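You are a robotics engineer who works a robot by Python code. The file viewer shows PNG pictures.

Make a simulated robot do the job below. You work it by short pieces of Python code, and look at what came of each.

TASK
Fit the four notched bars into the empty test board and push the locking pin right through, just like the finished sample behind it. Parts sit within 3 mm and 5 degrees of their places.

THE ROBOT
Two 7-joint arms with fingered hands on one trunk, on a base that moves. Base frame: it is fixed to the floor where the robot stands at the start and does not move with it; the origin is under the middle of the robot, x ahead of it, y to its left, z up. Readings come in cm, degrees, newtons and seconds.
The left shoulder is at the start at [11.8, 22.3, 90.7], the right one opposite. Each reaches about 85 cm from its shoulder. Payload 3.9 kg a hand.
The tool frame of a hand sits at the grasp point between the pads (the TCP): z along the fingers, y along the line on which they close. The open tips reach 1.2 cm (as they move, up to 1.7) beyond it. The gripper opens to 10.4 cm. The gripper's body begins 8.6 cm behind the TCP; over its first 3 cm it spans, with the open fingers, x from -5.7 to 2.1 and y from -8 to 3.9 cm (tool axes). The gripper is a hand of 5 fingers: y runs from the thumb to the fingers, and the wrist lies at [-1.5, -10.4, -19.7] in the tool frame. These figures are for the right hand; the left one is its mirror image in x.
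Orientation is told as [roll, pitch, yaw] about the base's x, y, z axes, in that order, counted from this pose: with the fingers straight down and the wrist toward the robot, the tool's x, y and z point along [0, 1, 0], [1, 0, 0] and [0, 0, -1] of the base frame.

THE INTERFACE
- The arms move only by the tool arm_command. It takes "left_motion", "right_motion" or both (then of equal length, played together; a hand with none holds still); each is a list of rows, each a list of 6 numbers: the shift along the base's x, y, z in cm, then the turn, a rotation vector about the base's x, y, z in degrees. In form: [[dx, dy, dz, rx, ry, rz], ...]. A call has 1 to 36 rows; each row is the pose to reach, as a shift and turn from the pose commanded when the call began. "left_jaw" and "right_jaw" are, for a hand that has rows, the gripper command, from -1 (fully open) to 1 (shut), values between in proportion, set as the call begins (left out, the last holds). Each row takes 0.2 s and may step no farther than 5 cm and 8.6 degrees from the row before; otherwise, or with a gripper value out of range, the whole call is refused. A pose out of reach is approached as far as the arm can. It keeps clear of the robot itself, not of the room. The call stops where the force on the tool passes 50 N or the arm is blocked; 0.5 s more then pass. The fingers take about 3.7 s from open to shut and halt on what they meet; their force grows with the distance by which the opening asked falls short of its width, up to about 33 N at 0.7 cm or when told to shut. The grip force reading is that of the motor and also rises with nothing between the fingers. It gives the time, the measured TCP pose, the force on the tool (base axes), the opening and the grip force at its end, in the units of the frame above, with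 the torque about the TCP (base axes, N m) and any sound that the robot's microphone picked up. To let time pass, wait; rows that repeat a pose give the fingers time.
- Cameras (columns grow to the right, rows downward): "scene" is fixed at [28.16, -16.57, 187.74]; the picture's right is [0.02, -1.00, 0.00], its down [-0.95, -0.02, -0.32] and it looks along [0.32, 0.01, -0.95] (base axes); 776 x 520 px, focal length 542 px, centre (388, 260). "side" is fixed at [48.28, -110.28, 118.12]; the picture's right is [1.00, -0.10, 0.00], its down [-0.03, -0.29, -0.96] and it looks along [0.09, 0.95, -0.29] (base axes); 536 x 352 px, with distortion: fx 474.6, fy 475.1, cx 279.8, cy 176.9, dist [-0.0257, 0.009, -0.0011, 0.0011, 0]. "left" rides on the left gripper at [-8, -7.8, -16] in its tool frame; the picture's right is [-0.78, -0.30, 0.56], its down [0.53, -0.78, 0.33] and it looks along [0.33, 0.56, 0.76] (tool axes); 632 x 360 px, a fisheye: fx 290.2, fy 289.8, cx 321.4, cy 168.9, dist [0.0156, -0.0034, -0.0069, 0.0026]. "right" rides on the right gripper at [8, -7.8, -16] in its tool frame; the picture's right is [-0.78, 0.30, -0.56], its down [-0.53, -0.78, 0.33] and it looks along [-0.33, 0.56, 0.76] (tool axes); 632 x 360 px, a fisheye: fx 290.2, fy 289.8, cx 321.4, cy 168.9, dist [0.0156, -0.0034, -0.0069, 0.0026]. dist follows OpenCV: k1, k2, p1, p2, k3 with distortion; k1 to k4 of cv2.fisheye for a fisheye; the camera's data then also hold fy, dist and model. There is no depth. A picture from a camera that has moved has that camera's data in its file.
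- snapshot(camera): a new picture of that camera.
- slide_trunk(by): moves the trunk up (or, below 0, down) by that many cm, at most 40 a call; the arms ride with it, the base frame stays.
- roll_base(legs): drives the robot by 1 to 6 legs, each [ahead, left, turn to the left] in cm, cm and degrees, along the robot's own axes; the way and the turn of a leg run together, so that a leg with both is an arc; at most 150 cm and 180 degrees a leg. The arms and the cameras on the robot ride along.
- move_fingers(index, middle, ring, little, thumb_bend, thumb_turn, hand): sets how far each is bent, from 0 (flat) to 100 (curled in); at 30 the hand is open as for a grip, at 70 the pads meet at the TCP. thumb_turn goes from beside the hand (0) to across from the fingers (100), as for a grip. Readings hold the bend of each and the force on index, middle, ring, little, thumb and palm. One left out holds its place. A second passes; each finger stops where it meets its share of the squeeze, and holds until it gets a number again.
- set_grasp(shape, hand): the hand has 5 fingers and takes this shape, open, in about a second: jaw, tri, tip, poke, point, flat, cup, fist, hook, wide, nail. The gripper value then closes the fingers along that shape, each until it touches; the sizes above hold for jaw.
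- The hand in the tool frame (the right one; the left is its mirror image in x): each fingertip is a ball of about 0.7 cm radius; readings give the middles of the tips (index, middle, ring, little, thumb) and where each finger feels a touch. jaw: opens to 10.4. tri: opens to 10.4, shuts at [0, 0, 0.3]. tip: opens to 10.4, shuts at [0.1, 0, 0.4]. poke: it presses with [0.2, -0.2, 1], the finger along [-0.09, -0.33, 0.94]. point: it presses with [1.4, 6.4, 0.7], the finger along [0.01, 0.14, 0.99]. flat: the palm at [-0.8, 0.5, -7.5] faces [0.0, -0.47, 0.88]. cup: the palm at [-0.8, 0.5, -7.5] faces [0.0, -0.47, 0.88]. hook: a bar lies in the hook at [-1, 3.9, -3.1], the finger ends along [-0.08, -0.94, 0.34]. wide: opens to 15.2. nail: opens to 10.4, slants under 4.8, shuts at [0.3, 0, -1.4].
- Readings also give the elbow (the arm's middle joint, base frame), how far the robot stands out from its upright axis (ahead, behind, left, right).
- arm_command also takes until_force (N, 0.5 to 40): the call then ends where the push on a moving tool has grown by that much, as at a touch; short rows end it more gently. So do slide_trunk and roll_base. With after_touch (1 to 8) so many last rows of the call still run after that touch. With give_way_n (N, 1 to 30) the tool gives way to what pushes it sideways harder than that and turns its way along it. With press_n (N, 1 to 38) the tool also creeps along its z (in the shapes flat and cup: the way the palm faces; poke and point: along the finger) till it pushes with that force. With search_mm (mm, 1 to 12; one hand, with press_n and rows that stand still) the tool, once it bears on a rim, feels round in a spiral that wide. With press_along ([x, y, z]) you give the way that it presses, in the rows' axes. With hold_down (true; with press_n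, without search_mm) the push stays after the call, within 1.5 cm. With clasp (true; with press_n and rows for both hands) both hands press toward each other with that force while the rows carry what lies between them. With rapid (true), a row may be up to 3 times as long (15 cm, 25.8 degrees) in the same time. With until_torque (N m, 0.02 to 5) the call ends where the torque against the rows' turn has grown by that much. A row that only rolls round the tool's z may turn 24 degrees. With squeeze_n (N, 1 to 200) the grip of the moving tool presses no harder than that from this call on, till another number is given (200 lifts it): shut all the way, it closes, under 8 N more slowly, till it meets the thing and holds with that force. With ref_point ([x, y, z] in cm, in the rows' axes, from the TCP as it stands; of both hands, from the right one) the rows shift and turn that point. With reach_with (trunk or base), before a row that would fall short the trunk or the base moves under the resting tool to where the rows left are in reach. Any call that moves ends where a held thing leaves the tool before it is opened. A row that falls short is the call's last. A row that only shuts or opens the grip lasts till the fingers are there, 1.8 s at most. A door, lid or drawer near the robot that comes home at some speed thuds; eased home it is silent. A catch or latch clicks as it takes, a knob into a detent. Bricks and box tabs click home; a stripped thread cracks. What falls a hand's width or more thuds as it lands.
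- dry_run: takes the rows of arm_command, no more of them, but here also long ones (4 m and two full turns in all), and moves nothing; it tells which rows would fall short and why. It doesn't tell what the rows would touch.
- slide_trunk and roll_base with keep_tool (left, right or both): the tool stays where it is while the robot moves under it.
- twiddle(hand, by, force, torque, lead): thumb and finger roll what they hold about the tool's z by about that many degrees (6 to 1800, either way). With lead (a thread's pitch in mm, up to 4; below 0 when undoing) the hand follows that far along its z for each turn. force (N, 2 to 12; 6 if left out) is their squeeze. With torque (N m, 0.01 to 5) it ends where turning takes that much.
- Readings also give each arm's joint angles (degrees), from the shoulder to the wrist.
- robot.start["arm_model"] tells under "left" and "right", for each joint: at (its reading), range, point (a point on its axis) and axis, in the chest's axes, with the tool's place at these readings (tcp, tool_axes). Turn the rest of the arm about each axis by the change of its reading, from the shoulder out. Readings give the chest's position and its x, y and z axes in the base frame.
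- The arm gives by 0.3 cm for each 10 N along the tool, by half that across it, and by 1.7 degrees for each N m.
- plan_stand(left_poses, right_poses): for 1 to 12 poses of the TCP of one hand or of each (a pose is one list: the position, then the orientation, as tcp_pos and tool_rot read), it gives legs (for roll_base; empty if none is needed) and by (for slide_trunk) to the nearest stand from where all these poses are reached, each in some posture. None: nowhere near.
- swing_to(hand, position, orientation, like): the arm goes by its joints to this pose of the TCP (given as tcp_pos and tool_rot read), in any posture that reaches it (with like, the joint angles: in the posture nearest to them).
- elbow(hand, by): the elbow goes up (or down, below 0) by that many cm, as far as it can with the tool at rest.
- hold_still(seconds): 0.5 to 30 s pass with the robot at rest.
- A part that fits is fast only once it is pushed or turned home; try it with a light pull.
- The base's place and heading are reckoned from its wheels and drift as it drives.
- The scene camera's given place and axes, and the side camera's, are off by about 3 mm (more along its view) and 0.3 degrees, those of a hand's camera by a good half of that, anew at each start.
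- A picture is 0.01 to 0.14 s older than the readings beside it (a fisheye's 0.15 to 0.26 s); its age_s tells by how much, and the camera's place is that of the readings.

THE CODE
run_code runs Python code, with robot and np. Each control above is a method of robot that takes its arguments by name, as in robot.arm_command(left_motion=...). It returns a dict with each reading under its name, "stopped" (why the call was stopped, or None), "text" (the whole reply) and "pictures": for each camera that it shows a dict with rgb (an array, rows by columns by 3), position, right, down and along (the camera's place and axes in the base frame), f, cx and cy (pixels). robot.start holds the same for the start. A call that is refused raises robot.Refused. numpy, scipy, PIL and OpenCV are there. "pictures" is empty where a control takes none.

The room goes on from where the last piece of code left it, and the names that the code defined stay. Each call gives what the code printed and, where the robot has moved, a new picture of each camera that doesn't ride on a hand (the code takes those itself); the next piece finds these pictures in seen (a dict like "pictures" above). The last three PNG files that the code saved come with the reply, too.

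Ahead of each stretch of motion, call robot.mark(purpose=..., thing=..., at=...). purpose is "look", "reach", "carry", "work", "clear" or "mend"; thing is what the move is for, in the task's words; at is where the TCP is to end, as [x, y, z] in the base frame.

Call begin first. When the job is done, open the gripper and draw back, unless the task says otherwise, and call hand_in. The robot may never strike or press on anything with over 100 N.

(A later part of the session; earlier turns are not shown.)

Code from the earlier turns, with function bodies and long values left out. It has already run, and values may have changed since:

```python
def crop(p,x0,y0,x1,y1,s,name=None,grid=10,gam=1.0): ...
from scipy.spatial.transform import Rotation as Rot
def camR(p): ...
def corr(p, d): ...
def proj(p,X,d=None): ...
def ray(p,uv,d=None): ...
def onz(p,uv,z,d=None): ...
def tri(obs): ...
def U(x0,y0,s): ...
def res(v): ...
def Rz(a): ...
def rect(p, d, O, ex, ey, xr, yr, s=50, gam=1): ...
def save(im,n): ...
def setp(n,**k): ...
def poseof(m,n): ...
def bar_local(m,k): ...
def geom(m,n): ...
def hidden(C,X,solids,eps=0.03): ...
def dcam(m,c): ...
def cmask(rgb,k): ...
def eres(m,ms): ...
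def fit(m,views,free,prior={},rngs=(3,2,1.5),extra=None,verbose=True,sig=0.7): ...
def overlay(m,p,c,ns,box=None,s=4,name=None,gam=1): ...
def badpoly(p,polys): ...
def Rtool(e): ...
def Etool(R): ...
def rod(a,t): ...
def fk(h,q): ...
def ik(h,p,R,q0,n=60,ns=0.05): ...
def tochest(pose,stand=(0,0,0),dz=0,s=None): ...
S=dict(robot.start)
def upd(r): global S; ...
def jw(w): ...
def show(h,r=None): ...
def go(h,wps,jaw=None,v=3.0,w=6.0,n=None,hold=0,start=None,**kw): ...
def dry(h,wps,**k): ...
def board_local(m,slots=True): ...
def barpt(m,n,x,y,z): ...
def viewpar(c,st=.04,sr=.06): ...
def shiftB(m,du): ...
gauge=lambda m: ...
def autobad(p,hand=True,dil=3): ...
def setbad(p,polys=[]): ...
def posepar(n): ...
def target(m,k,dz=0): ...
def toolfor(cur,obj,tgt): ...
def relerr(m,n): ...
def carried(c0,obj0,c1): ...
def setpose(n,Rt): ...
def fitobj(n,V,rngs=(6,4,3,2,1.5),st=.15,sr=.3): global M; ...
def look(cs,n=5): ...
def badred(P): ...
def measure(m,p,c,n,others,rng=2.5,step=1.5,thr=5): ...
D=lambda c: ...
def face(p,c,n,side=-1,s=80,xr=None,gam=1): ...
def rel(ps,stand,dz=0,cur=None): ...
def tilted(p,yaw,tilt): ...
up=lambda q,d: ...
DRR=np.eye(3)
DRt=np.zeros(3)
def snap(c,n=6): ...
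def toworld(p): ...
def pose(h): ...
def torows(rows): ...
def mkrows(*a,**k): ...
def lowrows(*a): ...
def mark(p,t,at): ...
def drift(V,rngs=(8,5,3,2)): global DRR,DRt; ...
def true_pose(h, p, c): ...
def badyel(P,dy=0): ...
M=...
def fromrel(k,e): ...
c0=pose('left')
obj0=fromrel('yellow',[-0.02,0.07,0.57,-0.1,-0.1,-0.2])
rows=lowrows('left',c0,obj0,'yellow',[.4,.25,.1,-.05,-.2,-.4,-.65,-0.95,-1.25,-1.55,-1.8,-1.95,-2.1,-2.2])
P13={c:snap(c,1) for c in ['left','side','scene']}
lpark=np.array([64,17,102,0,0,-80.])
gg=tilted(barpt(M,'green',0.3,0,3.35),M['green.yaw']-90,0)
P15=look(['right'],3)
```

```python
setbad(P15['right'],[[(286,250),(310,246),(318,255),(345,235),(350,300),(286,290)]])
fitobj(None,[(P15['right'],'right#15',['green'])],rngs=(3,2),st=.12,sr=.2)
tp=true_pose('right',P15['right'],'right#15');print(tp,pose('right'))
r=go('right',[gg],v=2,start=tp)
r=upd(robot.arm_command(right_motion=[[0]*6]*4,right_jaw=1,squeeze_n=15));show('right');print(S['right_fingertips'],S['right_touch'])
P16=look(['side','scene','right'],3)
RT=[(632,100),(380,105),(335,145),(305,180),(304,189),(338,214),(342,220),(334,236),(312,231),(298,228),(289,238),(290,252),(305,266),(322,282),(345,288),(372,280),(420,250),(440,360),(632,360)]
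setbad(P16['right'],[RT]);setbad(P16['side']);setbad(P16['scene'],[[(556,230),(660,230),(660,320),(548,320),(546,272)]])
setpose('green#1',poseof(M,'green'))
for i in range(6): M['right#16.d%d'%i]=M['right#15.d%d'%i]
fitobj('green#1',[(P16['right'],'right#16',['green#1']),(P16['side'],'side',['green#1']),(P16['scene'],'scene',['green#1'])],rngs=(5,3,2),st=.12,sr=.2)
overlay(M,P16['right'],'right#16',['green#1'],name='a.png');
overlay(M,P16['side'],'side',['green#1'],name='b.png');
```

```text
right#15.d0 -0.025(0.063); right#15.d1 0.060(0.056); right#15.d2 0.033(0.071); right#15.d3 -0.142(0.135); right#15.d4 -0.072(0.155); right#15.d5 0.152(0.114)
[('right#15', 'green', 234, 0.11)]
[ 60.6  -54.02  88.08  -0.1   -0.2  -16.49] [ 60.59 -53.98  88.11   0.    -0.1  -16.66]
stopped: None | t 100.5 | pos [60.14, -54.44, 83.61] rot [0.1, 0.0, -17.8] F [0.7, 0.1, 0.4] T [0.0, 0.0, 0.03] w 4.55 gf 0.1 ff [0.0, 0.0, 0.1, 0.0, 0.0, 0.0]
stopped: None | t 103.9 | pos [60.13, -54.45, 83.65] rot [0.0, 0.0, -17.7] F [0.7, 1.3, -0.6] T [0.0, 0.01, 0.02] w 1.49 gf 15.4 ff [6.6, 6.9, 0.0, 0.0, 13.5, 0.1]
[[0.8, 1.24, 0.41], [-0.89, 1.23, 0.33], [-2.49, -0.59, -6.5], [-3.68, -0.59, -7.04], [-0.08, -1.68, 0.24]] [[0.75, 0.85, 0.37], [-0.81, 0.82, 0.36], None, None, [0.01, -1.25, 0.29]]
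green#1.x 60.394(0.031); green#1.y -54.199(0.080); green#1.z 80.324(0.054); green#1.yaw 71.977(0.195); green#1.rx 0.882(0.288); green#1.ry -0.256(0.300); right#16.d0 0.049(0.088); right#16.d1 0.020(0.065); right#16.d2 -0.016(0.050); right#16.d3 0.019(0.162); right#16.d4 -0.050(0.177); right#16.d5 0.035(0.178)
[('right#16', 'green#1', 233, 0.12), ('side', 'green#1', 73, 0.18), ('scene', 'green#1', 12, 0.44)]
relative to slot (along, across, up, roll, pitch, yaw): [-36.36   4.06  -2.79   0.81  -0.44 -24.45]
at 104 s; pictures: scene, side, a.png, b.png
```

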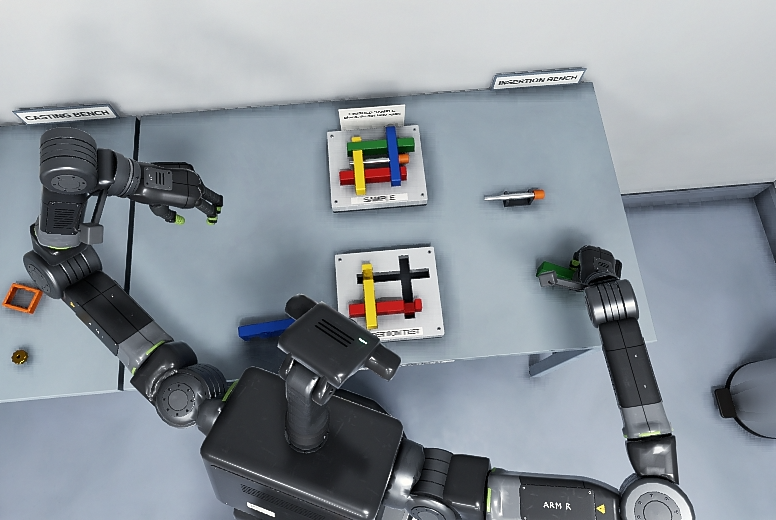

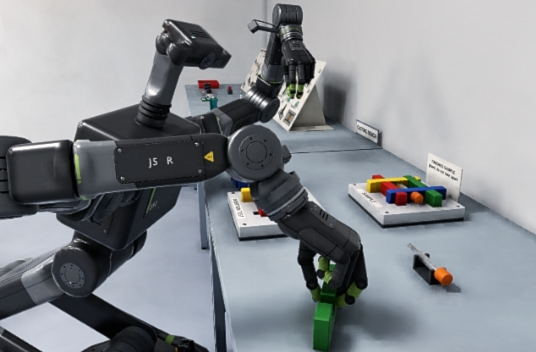

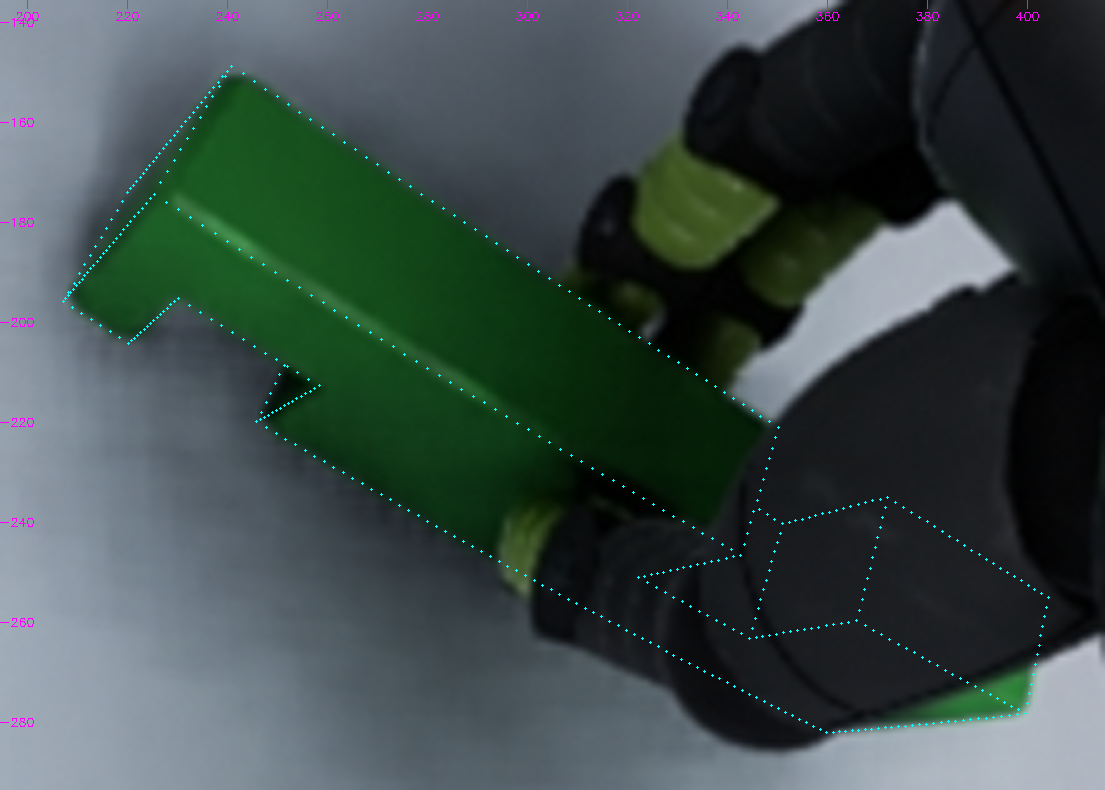

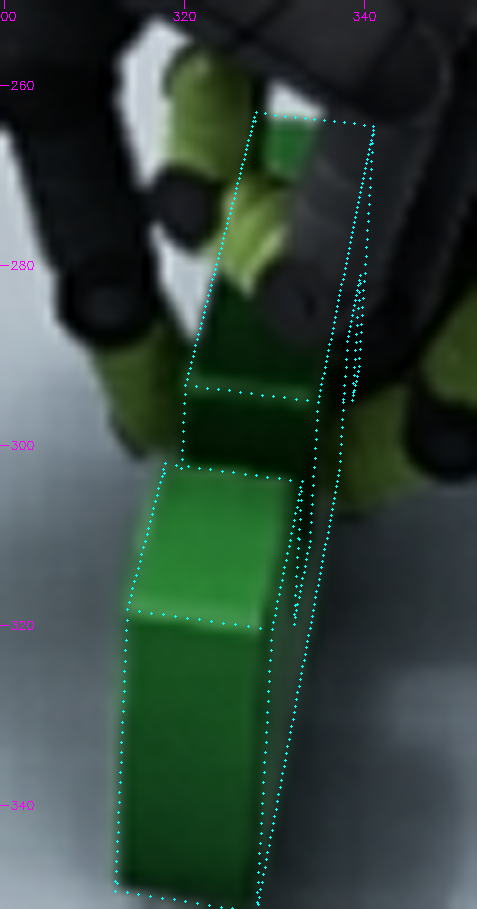

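```python
c0=pose('right');obj0=poseof(M,'green#1')
hov=toolfor(c0,obj0,target(M,'green',3.0));print(hov)
wp=[c0+[0,0.3,2.5,0,0,0],np.r_[60.6,-47,89.3,0,0,-12],hov+[0,-5,1.1,0,0,-1],hov]
print(dry('right',wp,v=2.8))
mark('carry','green bar',up(hov,-5))
r=go('right',wp,v=2.8,hold=1);print(S['right_fingertips'],S['right_touch'],S['right_joint angles'])
P17=look(['right','side','scene','left'],3)
setpose('green#2',carried(c0,obj0,pose('right')));print('predicted',relerr(M,'green#2'))
inb=['B','red#6','yellow#4']
overlay(M,P17['right'],'right',inb+['green#2'],name='a.png',gam=.7);
overlay(M,P17['side'],'side',inb+['green#2'],name='b.png',gam=.7);
a=overlay(M,P17['scene'],'scene',inb+['green#2'],box=(330,235,450,345),s=6);b=overlay(M,P17['left'],'left#14',inb+['green#2'],box=(325,0,445,110),s=6);save(np.hstack([a,b]),'c.png')
```

```text
[ 60.39 -17.15  89.44  -0.27  -0.88   7.3 ]
every row is in reach
right fingertips at the last pose, as now bent (base frame): [[61.4, -17.0, 89.0], [61.6, -18.7, 89.0], [59.8, -20.5, 95.9], [60.0, -21.7, 96.4], [58.5, -18.2, 89.1]]
stopped: None | t 108.4 | pos [60.23, -18.05, 89.42] rot [-0.1, -0.5, 6.7] F [-0.4, 0.7, -0.6] T [0.02, -0.03, 0.02] w 1.46 gf 14.9 ff [6.4, 7.1, 0.1, 0.0, 13.4, 0.0]
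[[0.8, 1.24, 0.41], [-0.89, 1.23, 0.33], [-2.52, -0.47, -6.46], [-3.75, -0.59, -7.07], [-0.08, -1.68, 0.24]] [[0.85, 0.95, 0.32], [-0.91, 0.82, 0.38], None, None, [-0.03, -1.21, 0.31]] [-24.1, 146.7, 81.8, 121.7, 94.9, -68.3, 66.8]
predicted [-0.26  0.02  2.98  0.38 -0.16 -0.06]
at 108 s; pictures: scene, side, a.png, b.png, c.png
```

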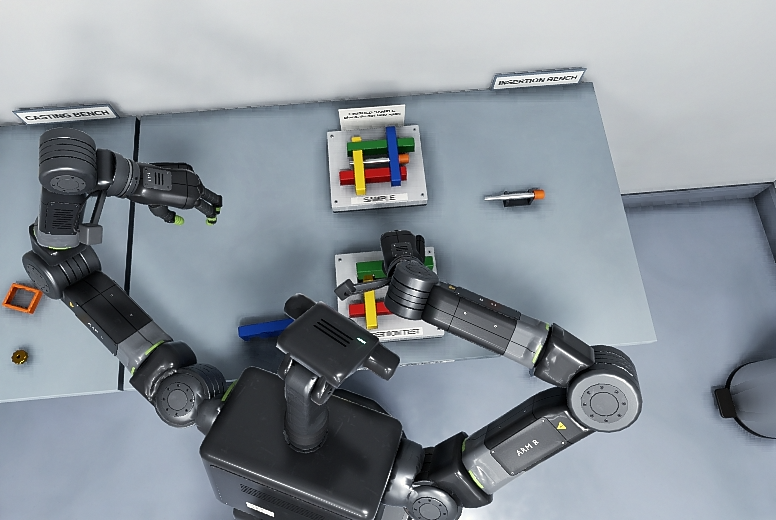

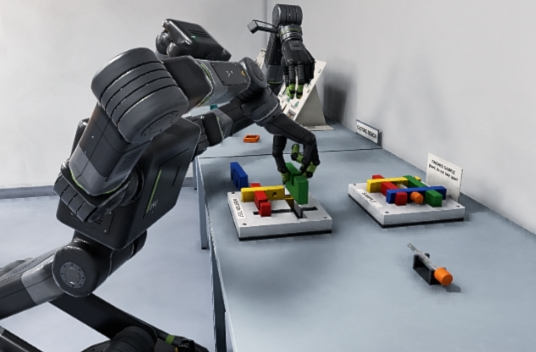

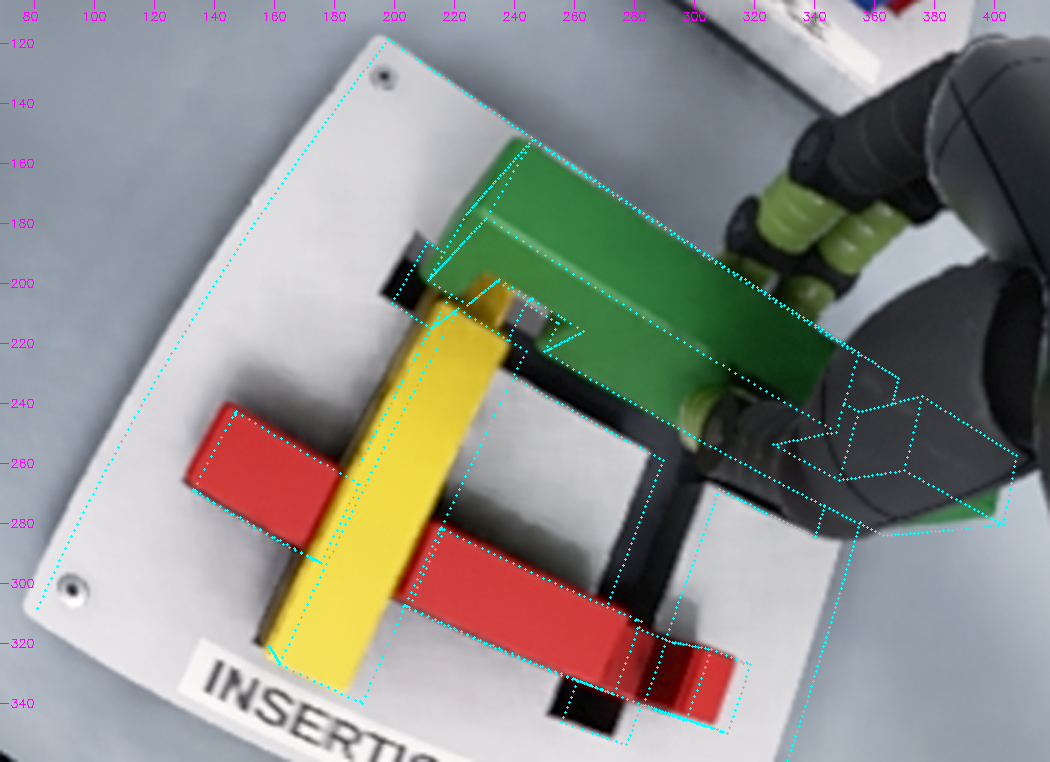

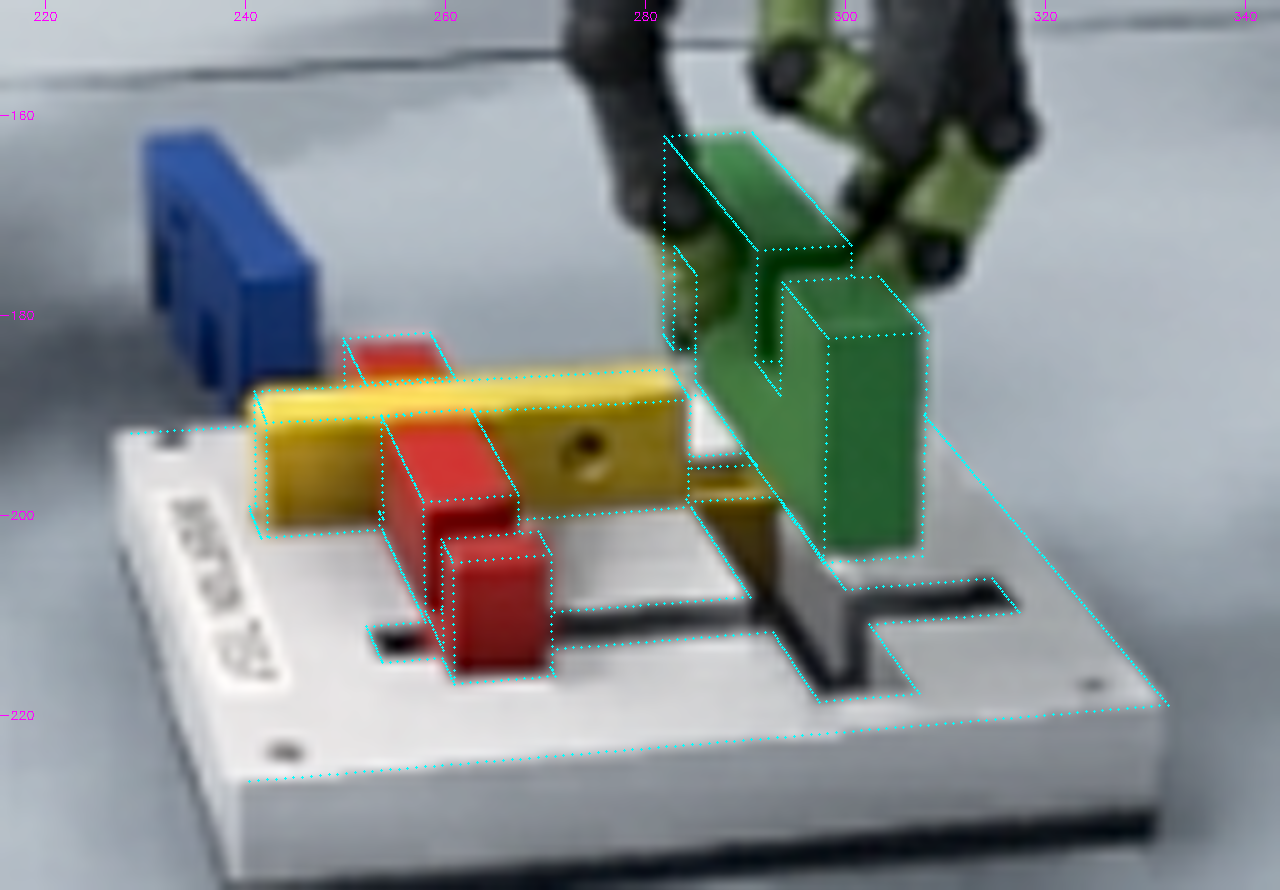

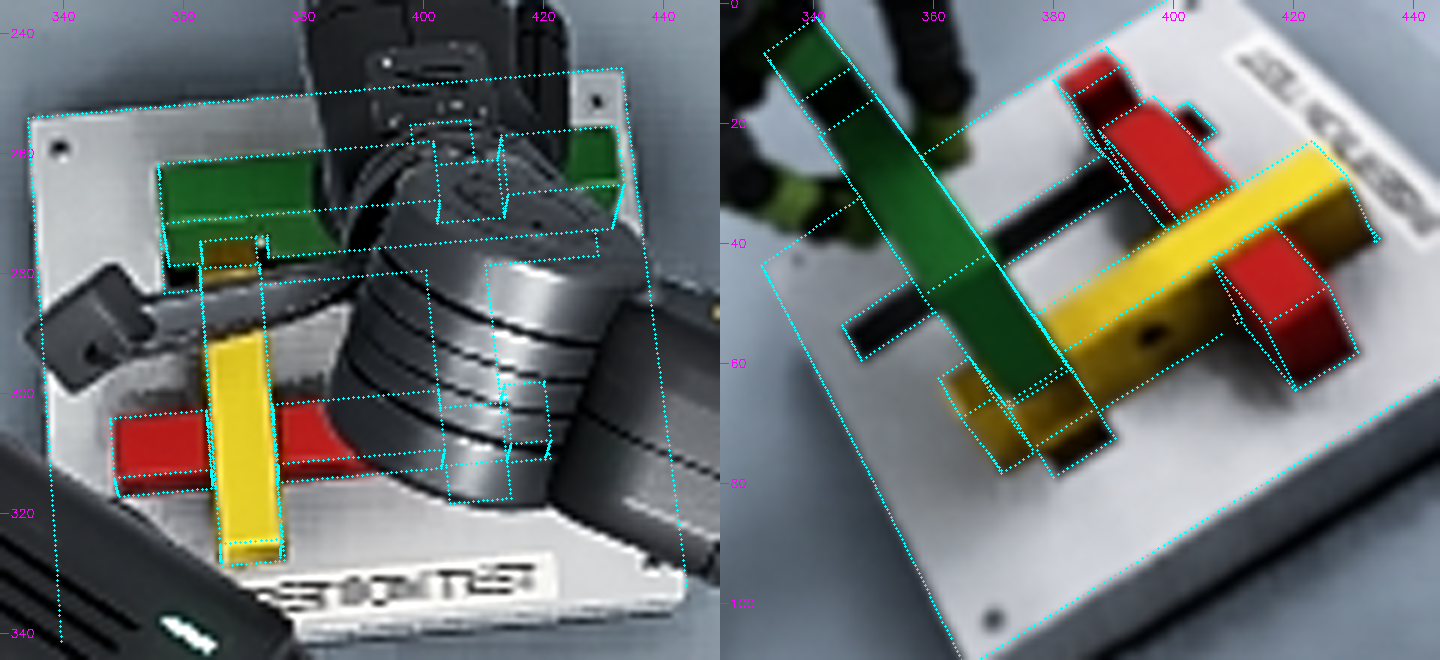

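```python
def badgreen(P,dy=0):
    setbad(P['right'],[RT]);setbad(P['side'],[[(270,155+dy),(287,155+dy),(287,176+dy),(290,184+dy),(287,195+dy),(278,195+dy)],[(299,160+dy),(322,160+dy),(315,188+dy),(305,188+dy),(300,184+dy)]]);setbad(P['scene'],[[(378,230),(426,230),(425,268),(460,285),(460,330),(380,320),(380,290),(330,300),(330,278+dy/3),(352,278+dy/3),(356,282+dy/3),(380,277+dy/3)]]);setbad(P['left'])
badgreen(P17)
for i in range(6): M['left#17.d%d'%i]=M['left#14.d%d'%i]
fitobj(None,[(P17['right'],'right#17',inb,['green#2'])],rngs=(8,6,4,2))
V17=[(P17['right'],'right#17',inb+['green#2']),(P17['side'],'side',['green#2'],inb),(P17['scene'],'scene',['green#2'],inb),(P17['left'],'left#17',inb+['green#2'])]
m=fit(M,V17[1:],posepar('green#2'),rngs=(3,2,1.5),verbose=False);print('without the hand camera',relerr(m,'green#2'))
fitobj('green#2',V17,rngs=(4,3,2,1.5))
print(true_pose('right',P17['right'],'right#17')-pose('right'))
overlay(M,P17['right'],'right#17',inb+['green#2'],name='a.png',gam=.7);
overlay(M,P17['side'],'side',inb+['green#2'],name='b.png',gam=.7);
```

```text
right#17.d0 0.338(0.029); right#17.d1 0.066(0.030); right#17.d2 0.127(0.016); right#17.d3 0.336(0.072); right#17.d4 0.013(0.074); right#17.d5 0.188(0.050)
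[('right#17', 'B', 426, 0.17), ('right#17', 'red#6', 272, 0.36), ('right#17', 'yellow#4', 219, 0.34)]
without the hand camera [-0.27  0.12  3.08  0.86  0.96  0.22]
green#2.x 60.362(0.016); green#2.y -17.909(0.024); green#2.z 86.159(0.033); green#2.yaw 96.811(0.131); green#2.rx 0.643(0.220); green#2.ry 0.214(0.287); right#17.d0 0.288(0.030); right#17.d1 0.093(0.031); right#17.d2 0.106(0.016); right#17.d3 0.272(0.074); right#17.d4 -0.112(0.075); right#17.d5 0.177(0.052); left#17.d0 -0.155(0.113); left#17.d1 -0.156(0.092); left#17.d2 0.116(0.097); left#17.d3 0.024(0.122); left#17.d4 0.051(0.135); left#17.d5 0.143(0.104)
[('right#17', 'B', 426, 0.19), ('right#17', 'red#6', 261, 0.3), ('right#17', 'yellow#4', 218, 0.35), ('right#17', 'green#2', 220, 0.11), ('side', 'green#2', 60, 0.19), ('scene', 'green#2', 57, 0.25), ('left#17', 'B', 172, 0.11), ('left#17', 'red#6', 61, 0.14), ('left#17', 'yellow#4', 99, 0.17), ('left#17', 'green#2', 58, 0.21)]
relative to slot (along, across, up, roll, pitch, yaw): [-0.29  0.03  3.04  0.64  0.22  0.38]
[ 0.05 -0.39  0.06 -0.27  0.21 -0.05]
at 108 s; pictures: a.png, b.png
```

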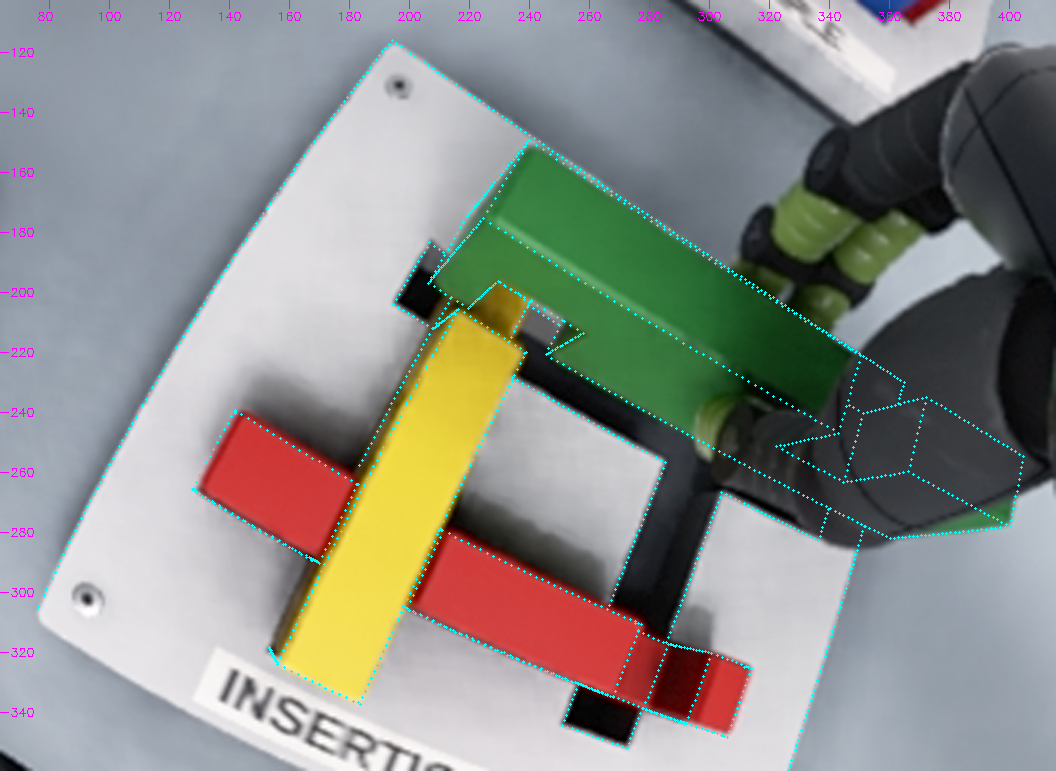

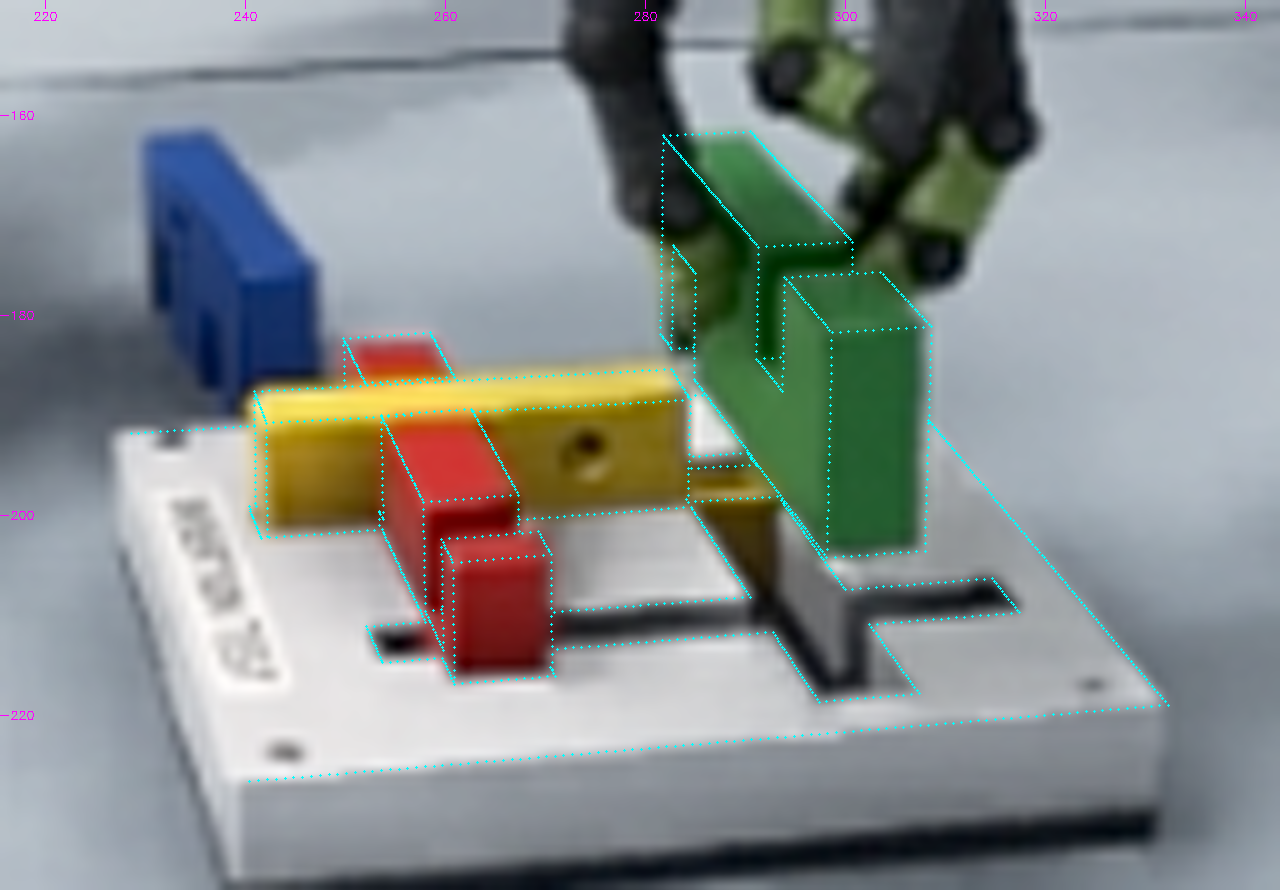

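```python
c0=pose('right');obj0=poseof(M,'green#2')
q=toolfor(c0,obj0,fromrel('green',[-0.08,0,0.55,0.2,0,0]))
r=go('right',[q],v=1.0,hold=1);print(S['right_fingertips'])
P18=look(['right','side','scene','left'],3);badgreen(P18,11)
setpose('green#3',carried(c0,obj0,pose('right')));print('predicted',relerr(M,'green#3'))
for i in range(6): M['right#18.d%d'%i]=M['right#17.d%d'%i];M['left#18.d%d'%i]=M['left#17.d%d'%i]
V18=[(P18['right'],'right#18',inb+['green#3']),(P18['side'],'side',['green#3'],inb),(P18['scene'],'scene',['green#3'],inb),(P18['left'],'left#18',inb+['green#3'])]
fitobj('green#3',V18,rngs=(3,2,1.5))
m=fit(M,V18[1:],posepar('green#3'),rngs=(2,1.5),verbose=False);print('without the hand camera',relerr(m,'green#3'))
overlay(M,P18['right'],'right#18',inb+['green#3'],box=(190,130,410,300),s=5,name='a.png',gam=.7);
overlay(M,P18['side'],'side',inb+['green#3'],name='b.png',gam=.7);
```

```text
stopped: None | t 109.7 | pos [60.28, -17.63, 86.85] rot [-0.3, -1.0, 6.7] F [-0.3, -0.9, -0.4] T [0.0, 0.03, -0.05] w 1.46 gf 15.1 ff [6.4, 7.2, 0.0, 0.1, 13.5, 0.0]
[[0.8, 1.24, 0.41], [-0.89, 1.23, 0.33], [-2.52, -0.47, -6.46], [-3.75, -0.59, -7.07], [-0.08, -1.68, 0.24]]
predicted [ 0.11 -0.1   0.48  0.14  0.41  0.37]
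green#3.x 60.332(0.016); green#3.y -17.547(0.023); green#3.z 83.825(0.032); green#3.yaw 96.842(0.132); green#3.rx 0.158(0.235); green#3.ry -0.286(0.276); right#18.d0 0.370(0.024); right#18.d1 -0.046(0.025); right#18.d2 0.132(0.012); right#18.d3 0.264(0.065); right#18.d4 0.012(0.066); right#18.d5 0.027(0.046); left#18.d0 -0.132(0.115); left#18.d1 -0.199(0.093); left#18.d2 0.126(0.097); left#18.d3 0.115(0.122); left#18.d4 0.047(0.138); left#18.d5 0.086(0.110)
[('right#18', 'B', 369, 0.15), ('right#18', 'red#6', 275, 0.43), ('right#18', 'yellow#4', 228, 0.38), ('right#18', 'green#3', 218, 0.09), ('side', 'green#3', 59, 0.41), ('scene', 'green#3', 48, 0.2), ('left#18', 'B', 162, 0.15), ('left#18', 'red#6', 61, 0.2), ('left#18', 'yellow#4', 76, 0.2), ('left#18', 'green#3', 59, 0.24)]
relative to slot (along, across, up, roll, pitch, yaw): [ 0.07  0.01  0.71  0.16 -0.29  0.41]
without the hand camera [-0.08  0.14  0.62  0.96  0.93 -0.16]
at 110 s; pictures: scene, side, a.png, b.png
```

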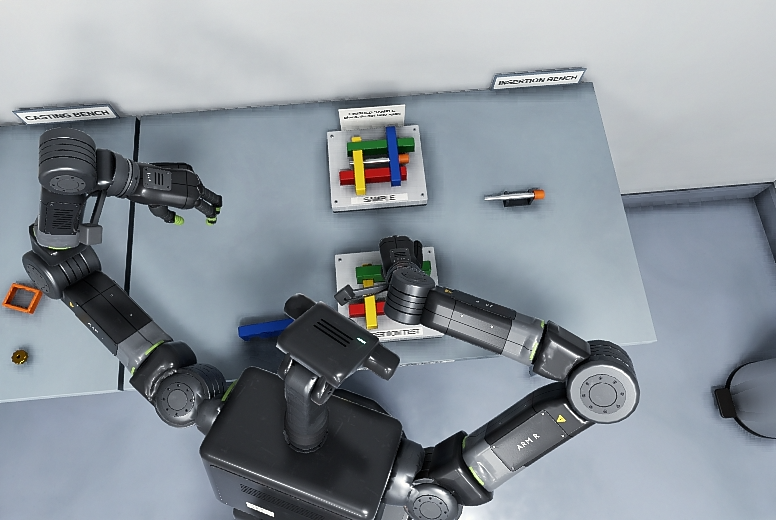

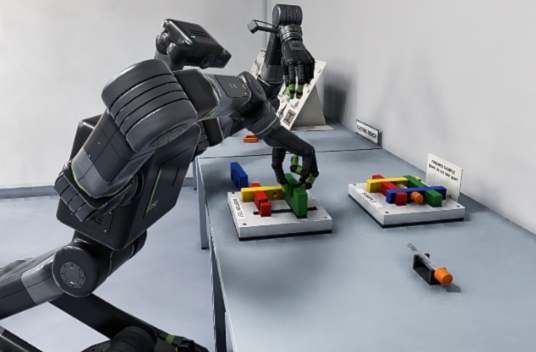

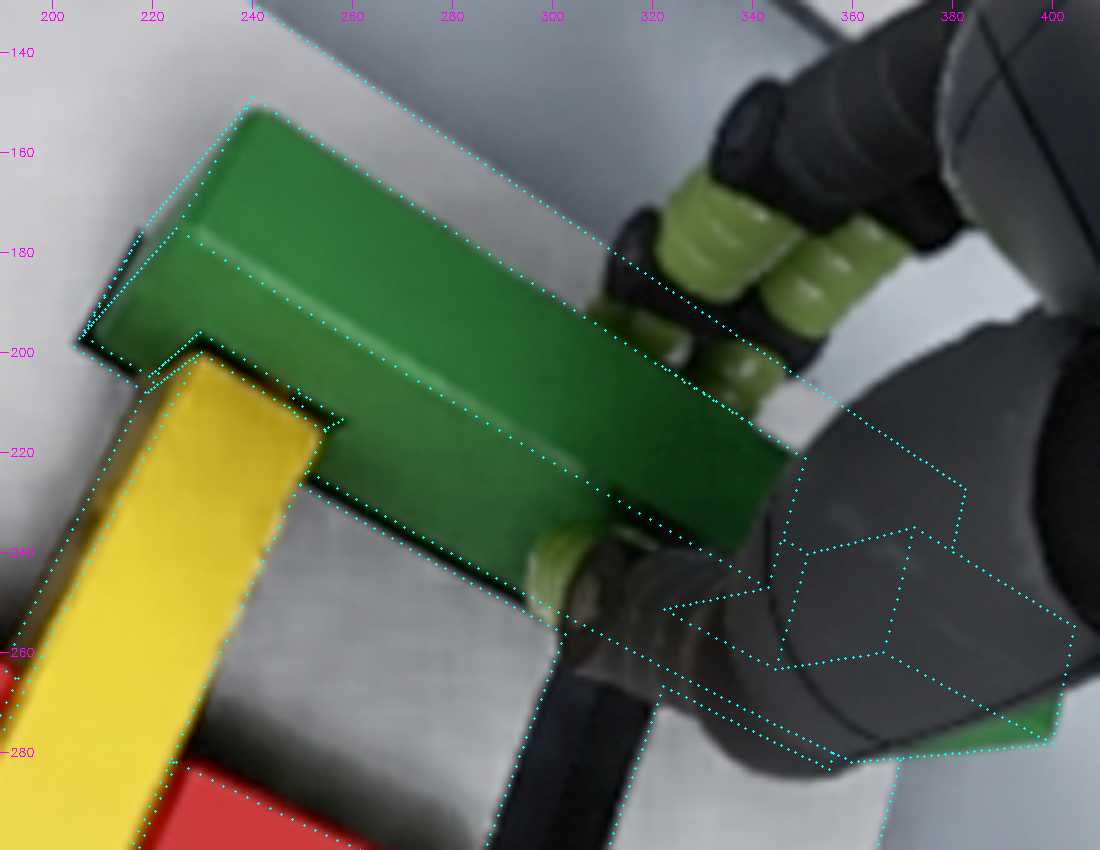

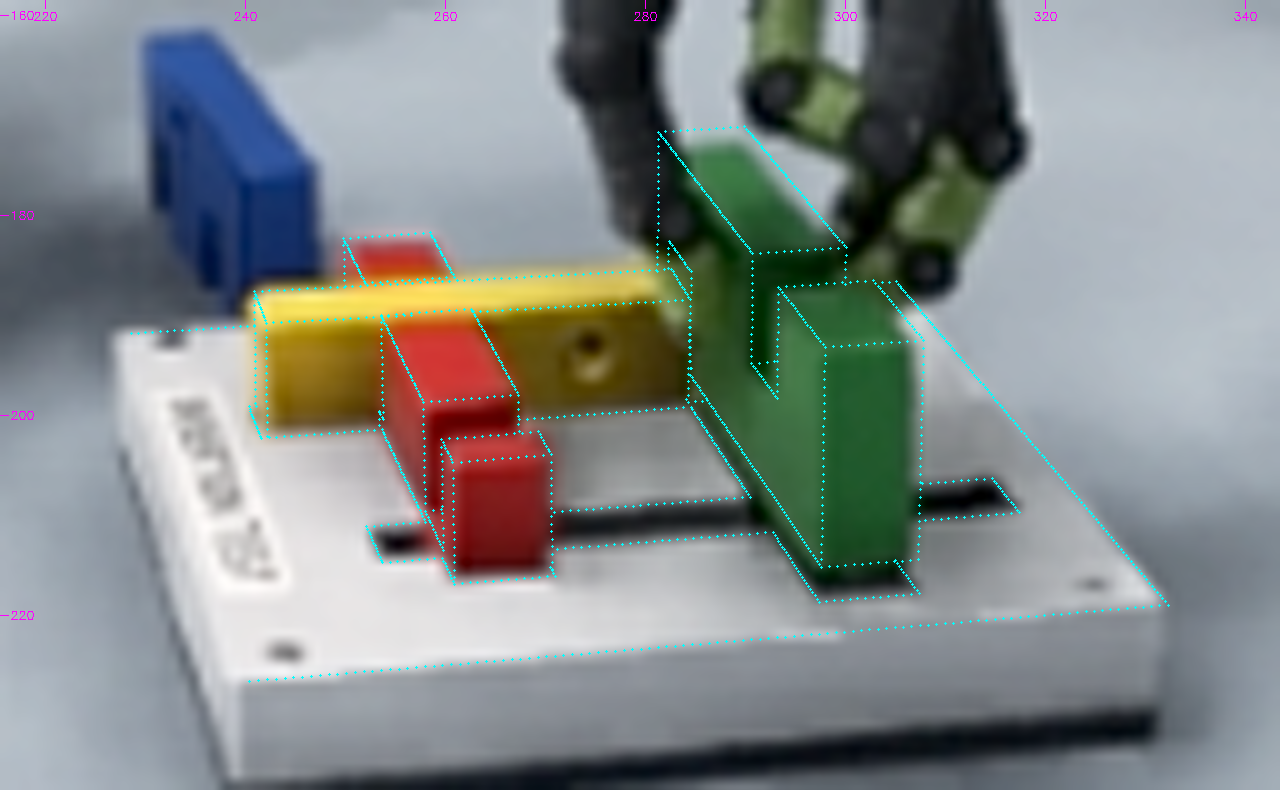

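```python
c0=pose('right');obj0=fromrel('green',[0.03,0.04,0.62,0.3,0.1,0.25])
rows=lowrows('right',c0,obj0,'green',[.42,.25,.1,-.05,-.2,-.4,-.65,-0.95,-1.25,-1.55,-1.8,-1.95,-2.1,-2.2])
r=upd(robot.arm_command(right_motion=rows,until_force=5));show('right');print(S['right_touch'],S['right_fingertips'])
P19={c:snap(c,1) for c in ['right','side','scene']}
setpose('green#4',carried(c0,obj0,pose('right')));print('predicted',relerr(M,'green#4'))
overlay(M,P19['right'],'right#18',inb+['green#4'],box=(190,130,410,300),s=5,name='a.png',gam=.7);
overlay(M,P19['side'],'side',inb+['green#4'],name='b.png',gam=.7);
```

```text
stopped: stopped in row 14 (right hand): the force on the tool changed by as much as was asked; the commanded pose now lies on the row's line, as far along as the tool got | t 113.4 | pos [60.2, -17.73, 84.25] rot [0.1, -1.4, 6.2] F [-0.3, 0.9, 1.9] T [0.04, 0.01, -0.02] w 1.46 gf 15.3 ff [6.6, 7.5, 0.1, 0.1, 14.1, 0.1]
[[0.74, 0.79, 0.43], [-0.99, 0.78, 0.41], None, None, [0.07, -1.14, 0.31]] [[0.8, 1.24, 0.41], [-0.89, 1.23, 0.33], [-2.52, -0.47, -6.46], [-3.75, -0.59, -7.07], [-0.08, -1.68, 0.24]]
predicted [-0.04  0.11 -1.99 -0.1  -0.3  -0.24]
at 113 s; pictures: scene, side, a.png, b.png
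```

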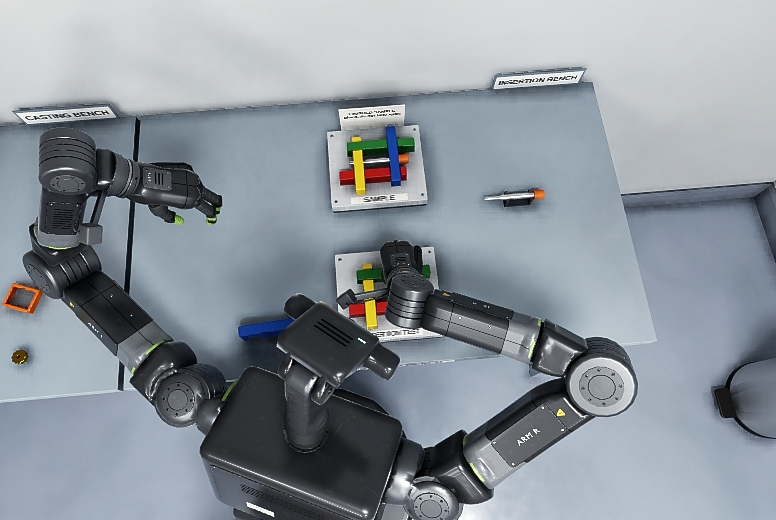

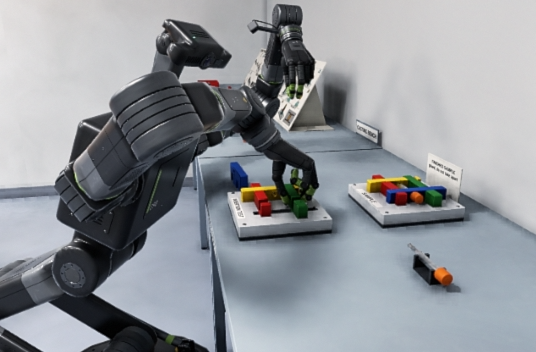

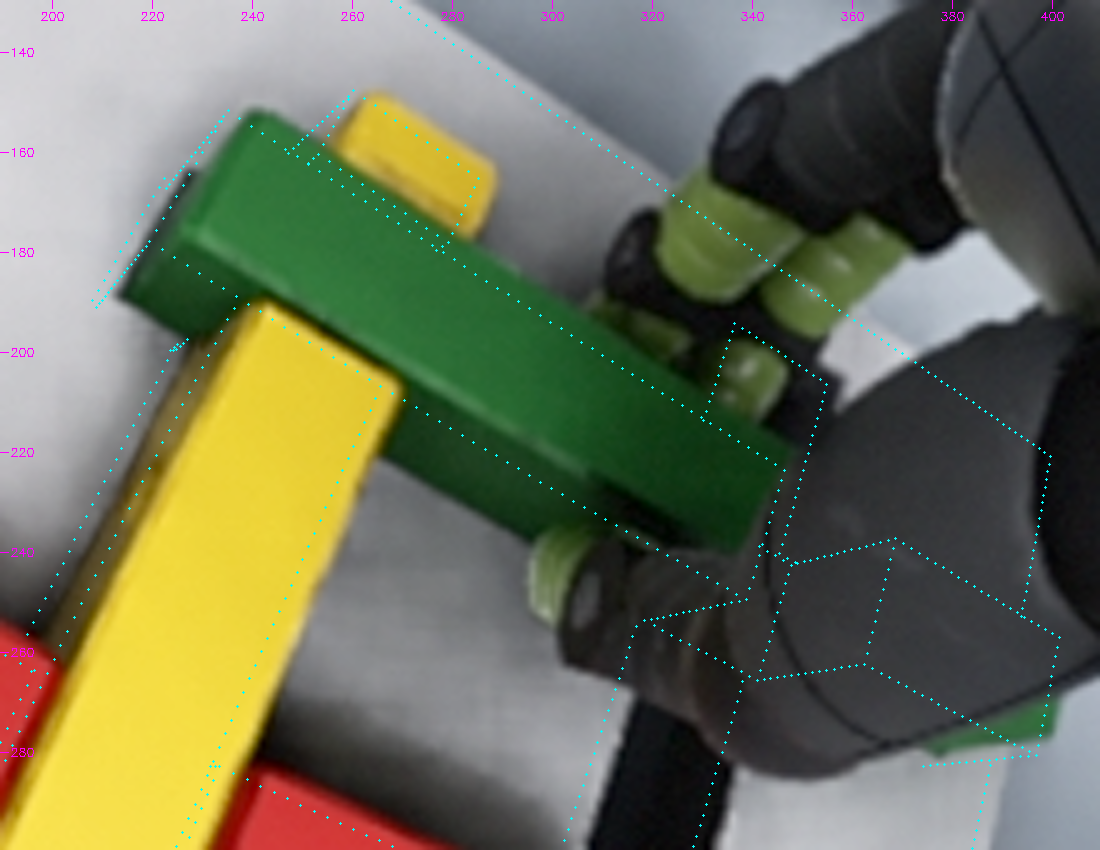

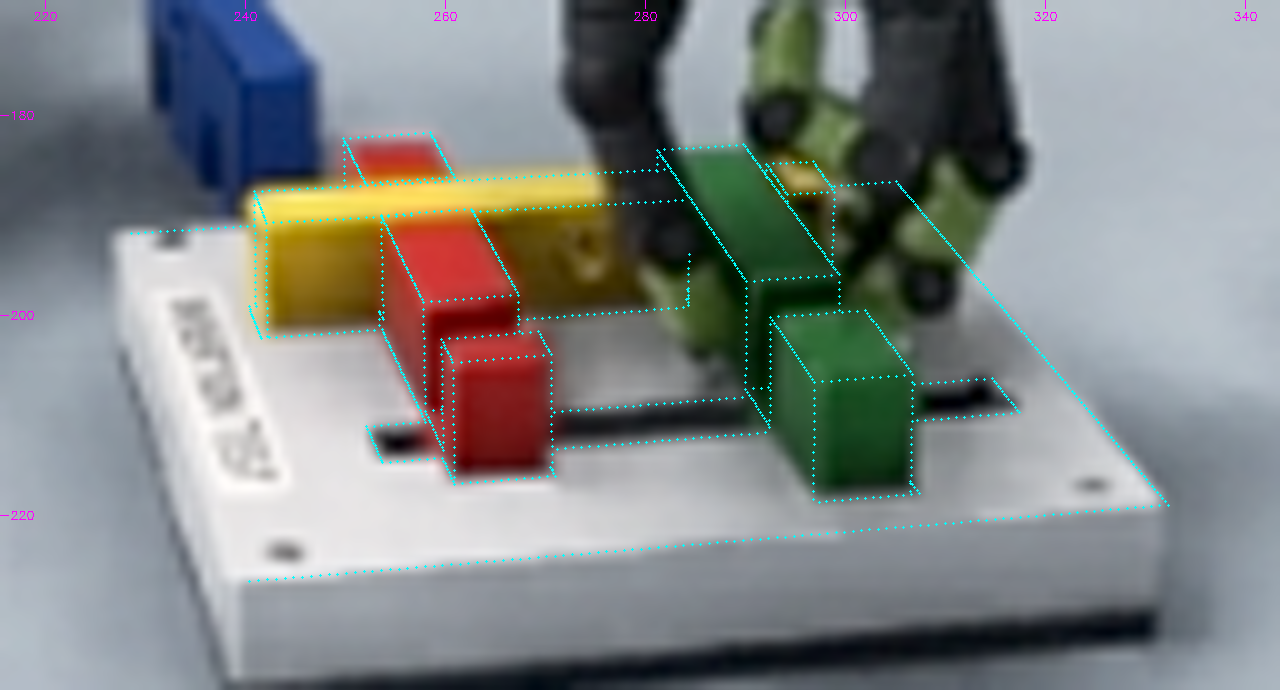

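```python
q=pose('right')+[0,0,8,0,0,0];q[3:]=[0,0,4]
mark('clear','green bar',q)
r=upd(robot.arm_command(right_motion=[[0,0,0.12,0,0,0]]*3,right_jaw=jw(4.2)));show('right')
if max(S['right_finger forces'])<1:
    r=go('right',[q],v=2.2)
P20=look(['side','scene','left','right'],2)
def curstand():
    c=S['robot x, y, heading'];p=DRR@np.array([c[0],c[1],0])+DRt;return np.array([p[0],p[1],c[2]+np.degrees(np.arctan2(DRR[1,0],DRR[0,0]))])
bg=tilted(barpt(M,'blue',-0.7,0,3.1),M['blue.yaw']+90,0);bp=toolfor(bg,poseof(M,'blue'),target(M,'blue',-2));print(bg,bp)
RBm,tB=poseof(M,'B')
pp=np.array([79.6,-48.2,82.6,0,-22,6.4]);pi0=np.r_[RBm@[0,-18,1.8]+tB,0,-22,6.4];pi1=np.r_[RBm@[0,-7,1.8]+tB,0,-22,6.4]
print(Rtool(pp[3:])@[-1.5,-10.4,-19.7])
for stand in [(4,6,0),(2,8,0),(0,10,0),(5,4,5),(4,8,-8),(3,3,10)]:
    out=[]
    for ps in (bg,bp,pp,pi0,pi1):
        p,R,Rc,pc=tochest(ps,stand,0);q,e,mg,pts=ik('right',p,R,S['right_joint angles'],n=80);out.append('%.2f/%.0f'%(e,mg))
    f=lambda ps:rel(ps,stand,cur=curstand())
    print(stand,out)
    print('  blue',dry('right',[f(up(bg,5)),f(bg),f(up(bg,7)),f(up(bp,6)),f(bp)],n=36).split('right fingertips')[0].strip())
    print('  pin',dry('right',[f(up(bp,6)),f(up(pp,6)),f(pp),f(up(pp,4)),f(pi0),f(pi1)],n=36).split('right fingertips')[0].strip())
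```

```text
stopped: None | t 114.4 | pos [60.21, -17.68, 84.25] rot [0.0, -1.4, 6.2] F [-0.5, 0.7, 0.0] T [-0.02, 0.01, 0.01] w 2.99 gf 0.2 ff [0.1, 0.1, 0.0, 0.0, 0.0, 0.1]
stopped: None | t 115.8 | pos [60.24, -17.93, 89.68] rot [0.2, -0.8, 4.7] F [0.4, -0.6, -0.5] T [-0.01, -0.02, 0.0] w 4.23 gf 0.0 ff [0.0, 0.0, 0.0, 0.0, 0.0, 0.0]
[49.05  5.94 83.38  0.    0.   10.49] [ 57.54 -20.44  84.21   0.     0.    96.43]
[-16.75  -3.39  14.37]
(4, 6, 0) ['0.31/0', '0.00/24', '0.00/16', '0.00/24', '0.00/10']
  blue right hand would fall short: row 2, 3, 4, 5, 6, 7, 8, 9, 10, 11, 12, 13, 14 (row 2: joint 2 at its end (1 is at the shoulder); short by 0.6 cm and 2.0 degrees; another posture of the arm reaches the last pose; with reach_with the robot looks for a place from which the rows are in reach)
  pin every row is in reach
(2, 8, 0) ['0.19/0', '0.00/22', '0.00/8', '0.00/30', '0.00/16']
  blue right hand would fall short: row 3, 4, 5, 6, 7, 8, 9, 10, 11, 12, 13 (row 3: joint 2 at its end (1 is at the shoulder); short by 0.5 cm and 3.0 degrees; another posture of the arm reaches the last pose; with reach_with the robot looks for a place from which the rows are in reach)
  pin every row is in reach
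(0, 10, 0) ['0.08/0', '0.00/20', '0.10/4', '0.00/37', '0.00/21']
  blue right hand would fall short: row 3, 4, 5, 6, 7, 8, 9, 10, 11, 12 (row 3: joint 2 at its end (1 is at the shoulder); short by 0.4 cm and 2.0 degrees; another posture of the arm reaches the last pose; with reach_with the robot looks for a place from which the rows are in reach)
  pin right hand would fall short: row 16, 17, 18, 19, 20, 21, 22, 23, 24 (row 16: joint 2, 4 at its end (1 is at the shoulder); short by 5.0 cm and 14.0 degrees; another posture of the arm reaches the last pose; with reach_with the robot looks for a place from which the rows are in reach)
(5, 4, 5) ['0.26/0', '0.00/25', '0.00/29', '0.00/18', '0.00/5']
  blue right hand would fall short: row 2, 3, 4, 5, 6, 7, 8, 9, 10, 11, 12, 13, 14 (row 2: joint 2 at its end (1 is at the shoulder); short by 0.3 cm and 2.0 degrees; another posture of the arm reaches the last pose; with reach_with the robot looks for a place from which the rows are in reach)
  pin every row is in reach
(4, 8, -8) ['0.50/0', '0.00/12', '0.00/6', '0.00/31', '0.00/17']
  blue right hand would fall short: row 2, 3, 4, 5, 6, 7, 8, 9, 10, 11, 12, 13, 14, 15, 16 (row 2: joint 2 at its end (1 is at the shoulder); short by 1.1 cm and 1.0 degrees; another posture of the arm reaches the last pose; with reach_with the robot looks for a place from which the rows are in reach)
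  pin every row is in reach
(3, 3, 10) ['0.12/0', '0.00/26', '0.00/33', '0.00/19', '0.00/5']
  blue right hand would fall short: row 3, 4, 5, 6, 7, 8, 9, 10, 11, 12, 13, 14 (row 3: joint 2 at its end (1 is at the shoulder); short by 0.2 cm and 3.0 degrees; another posture of the arm reaches the last pose; with reach_with the robot looks for a place from which the rows are in reach)
  pin every row is in reach
at 116 s; pictures: scene, side
```

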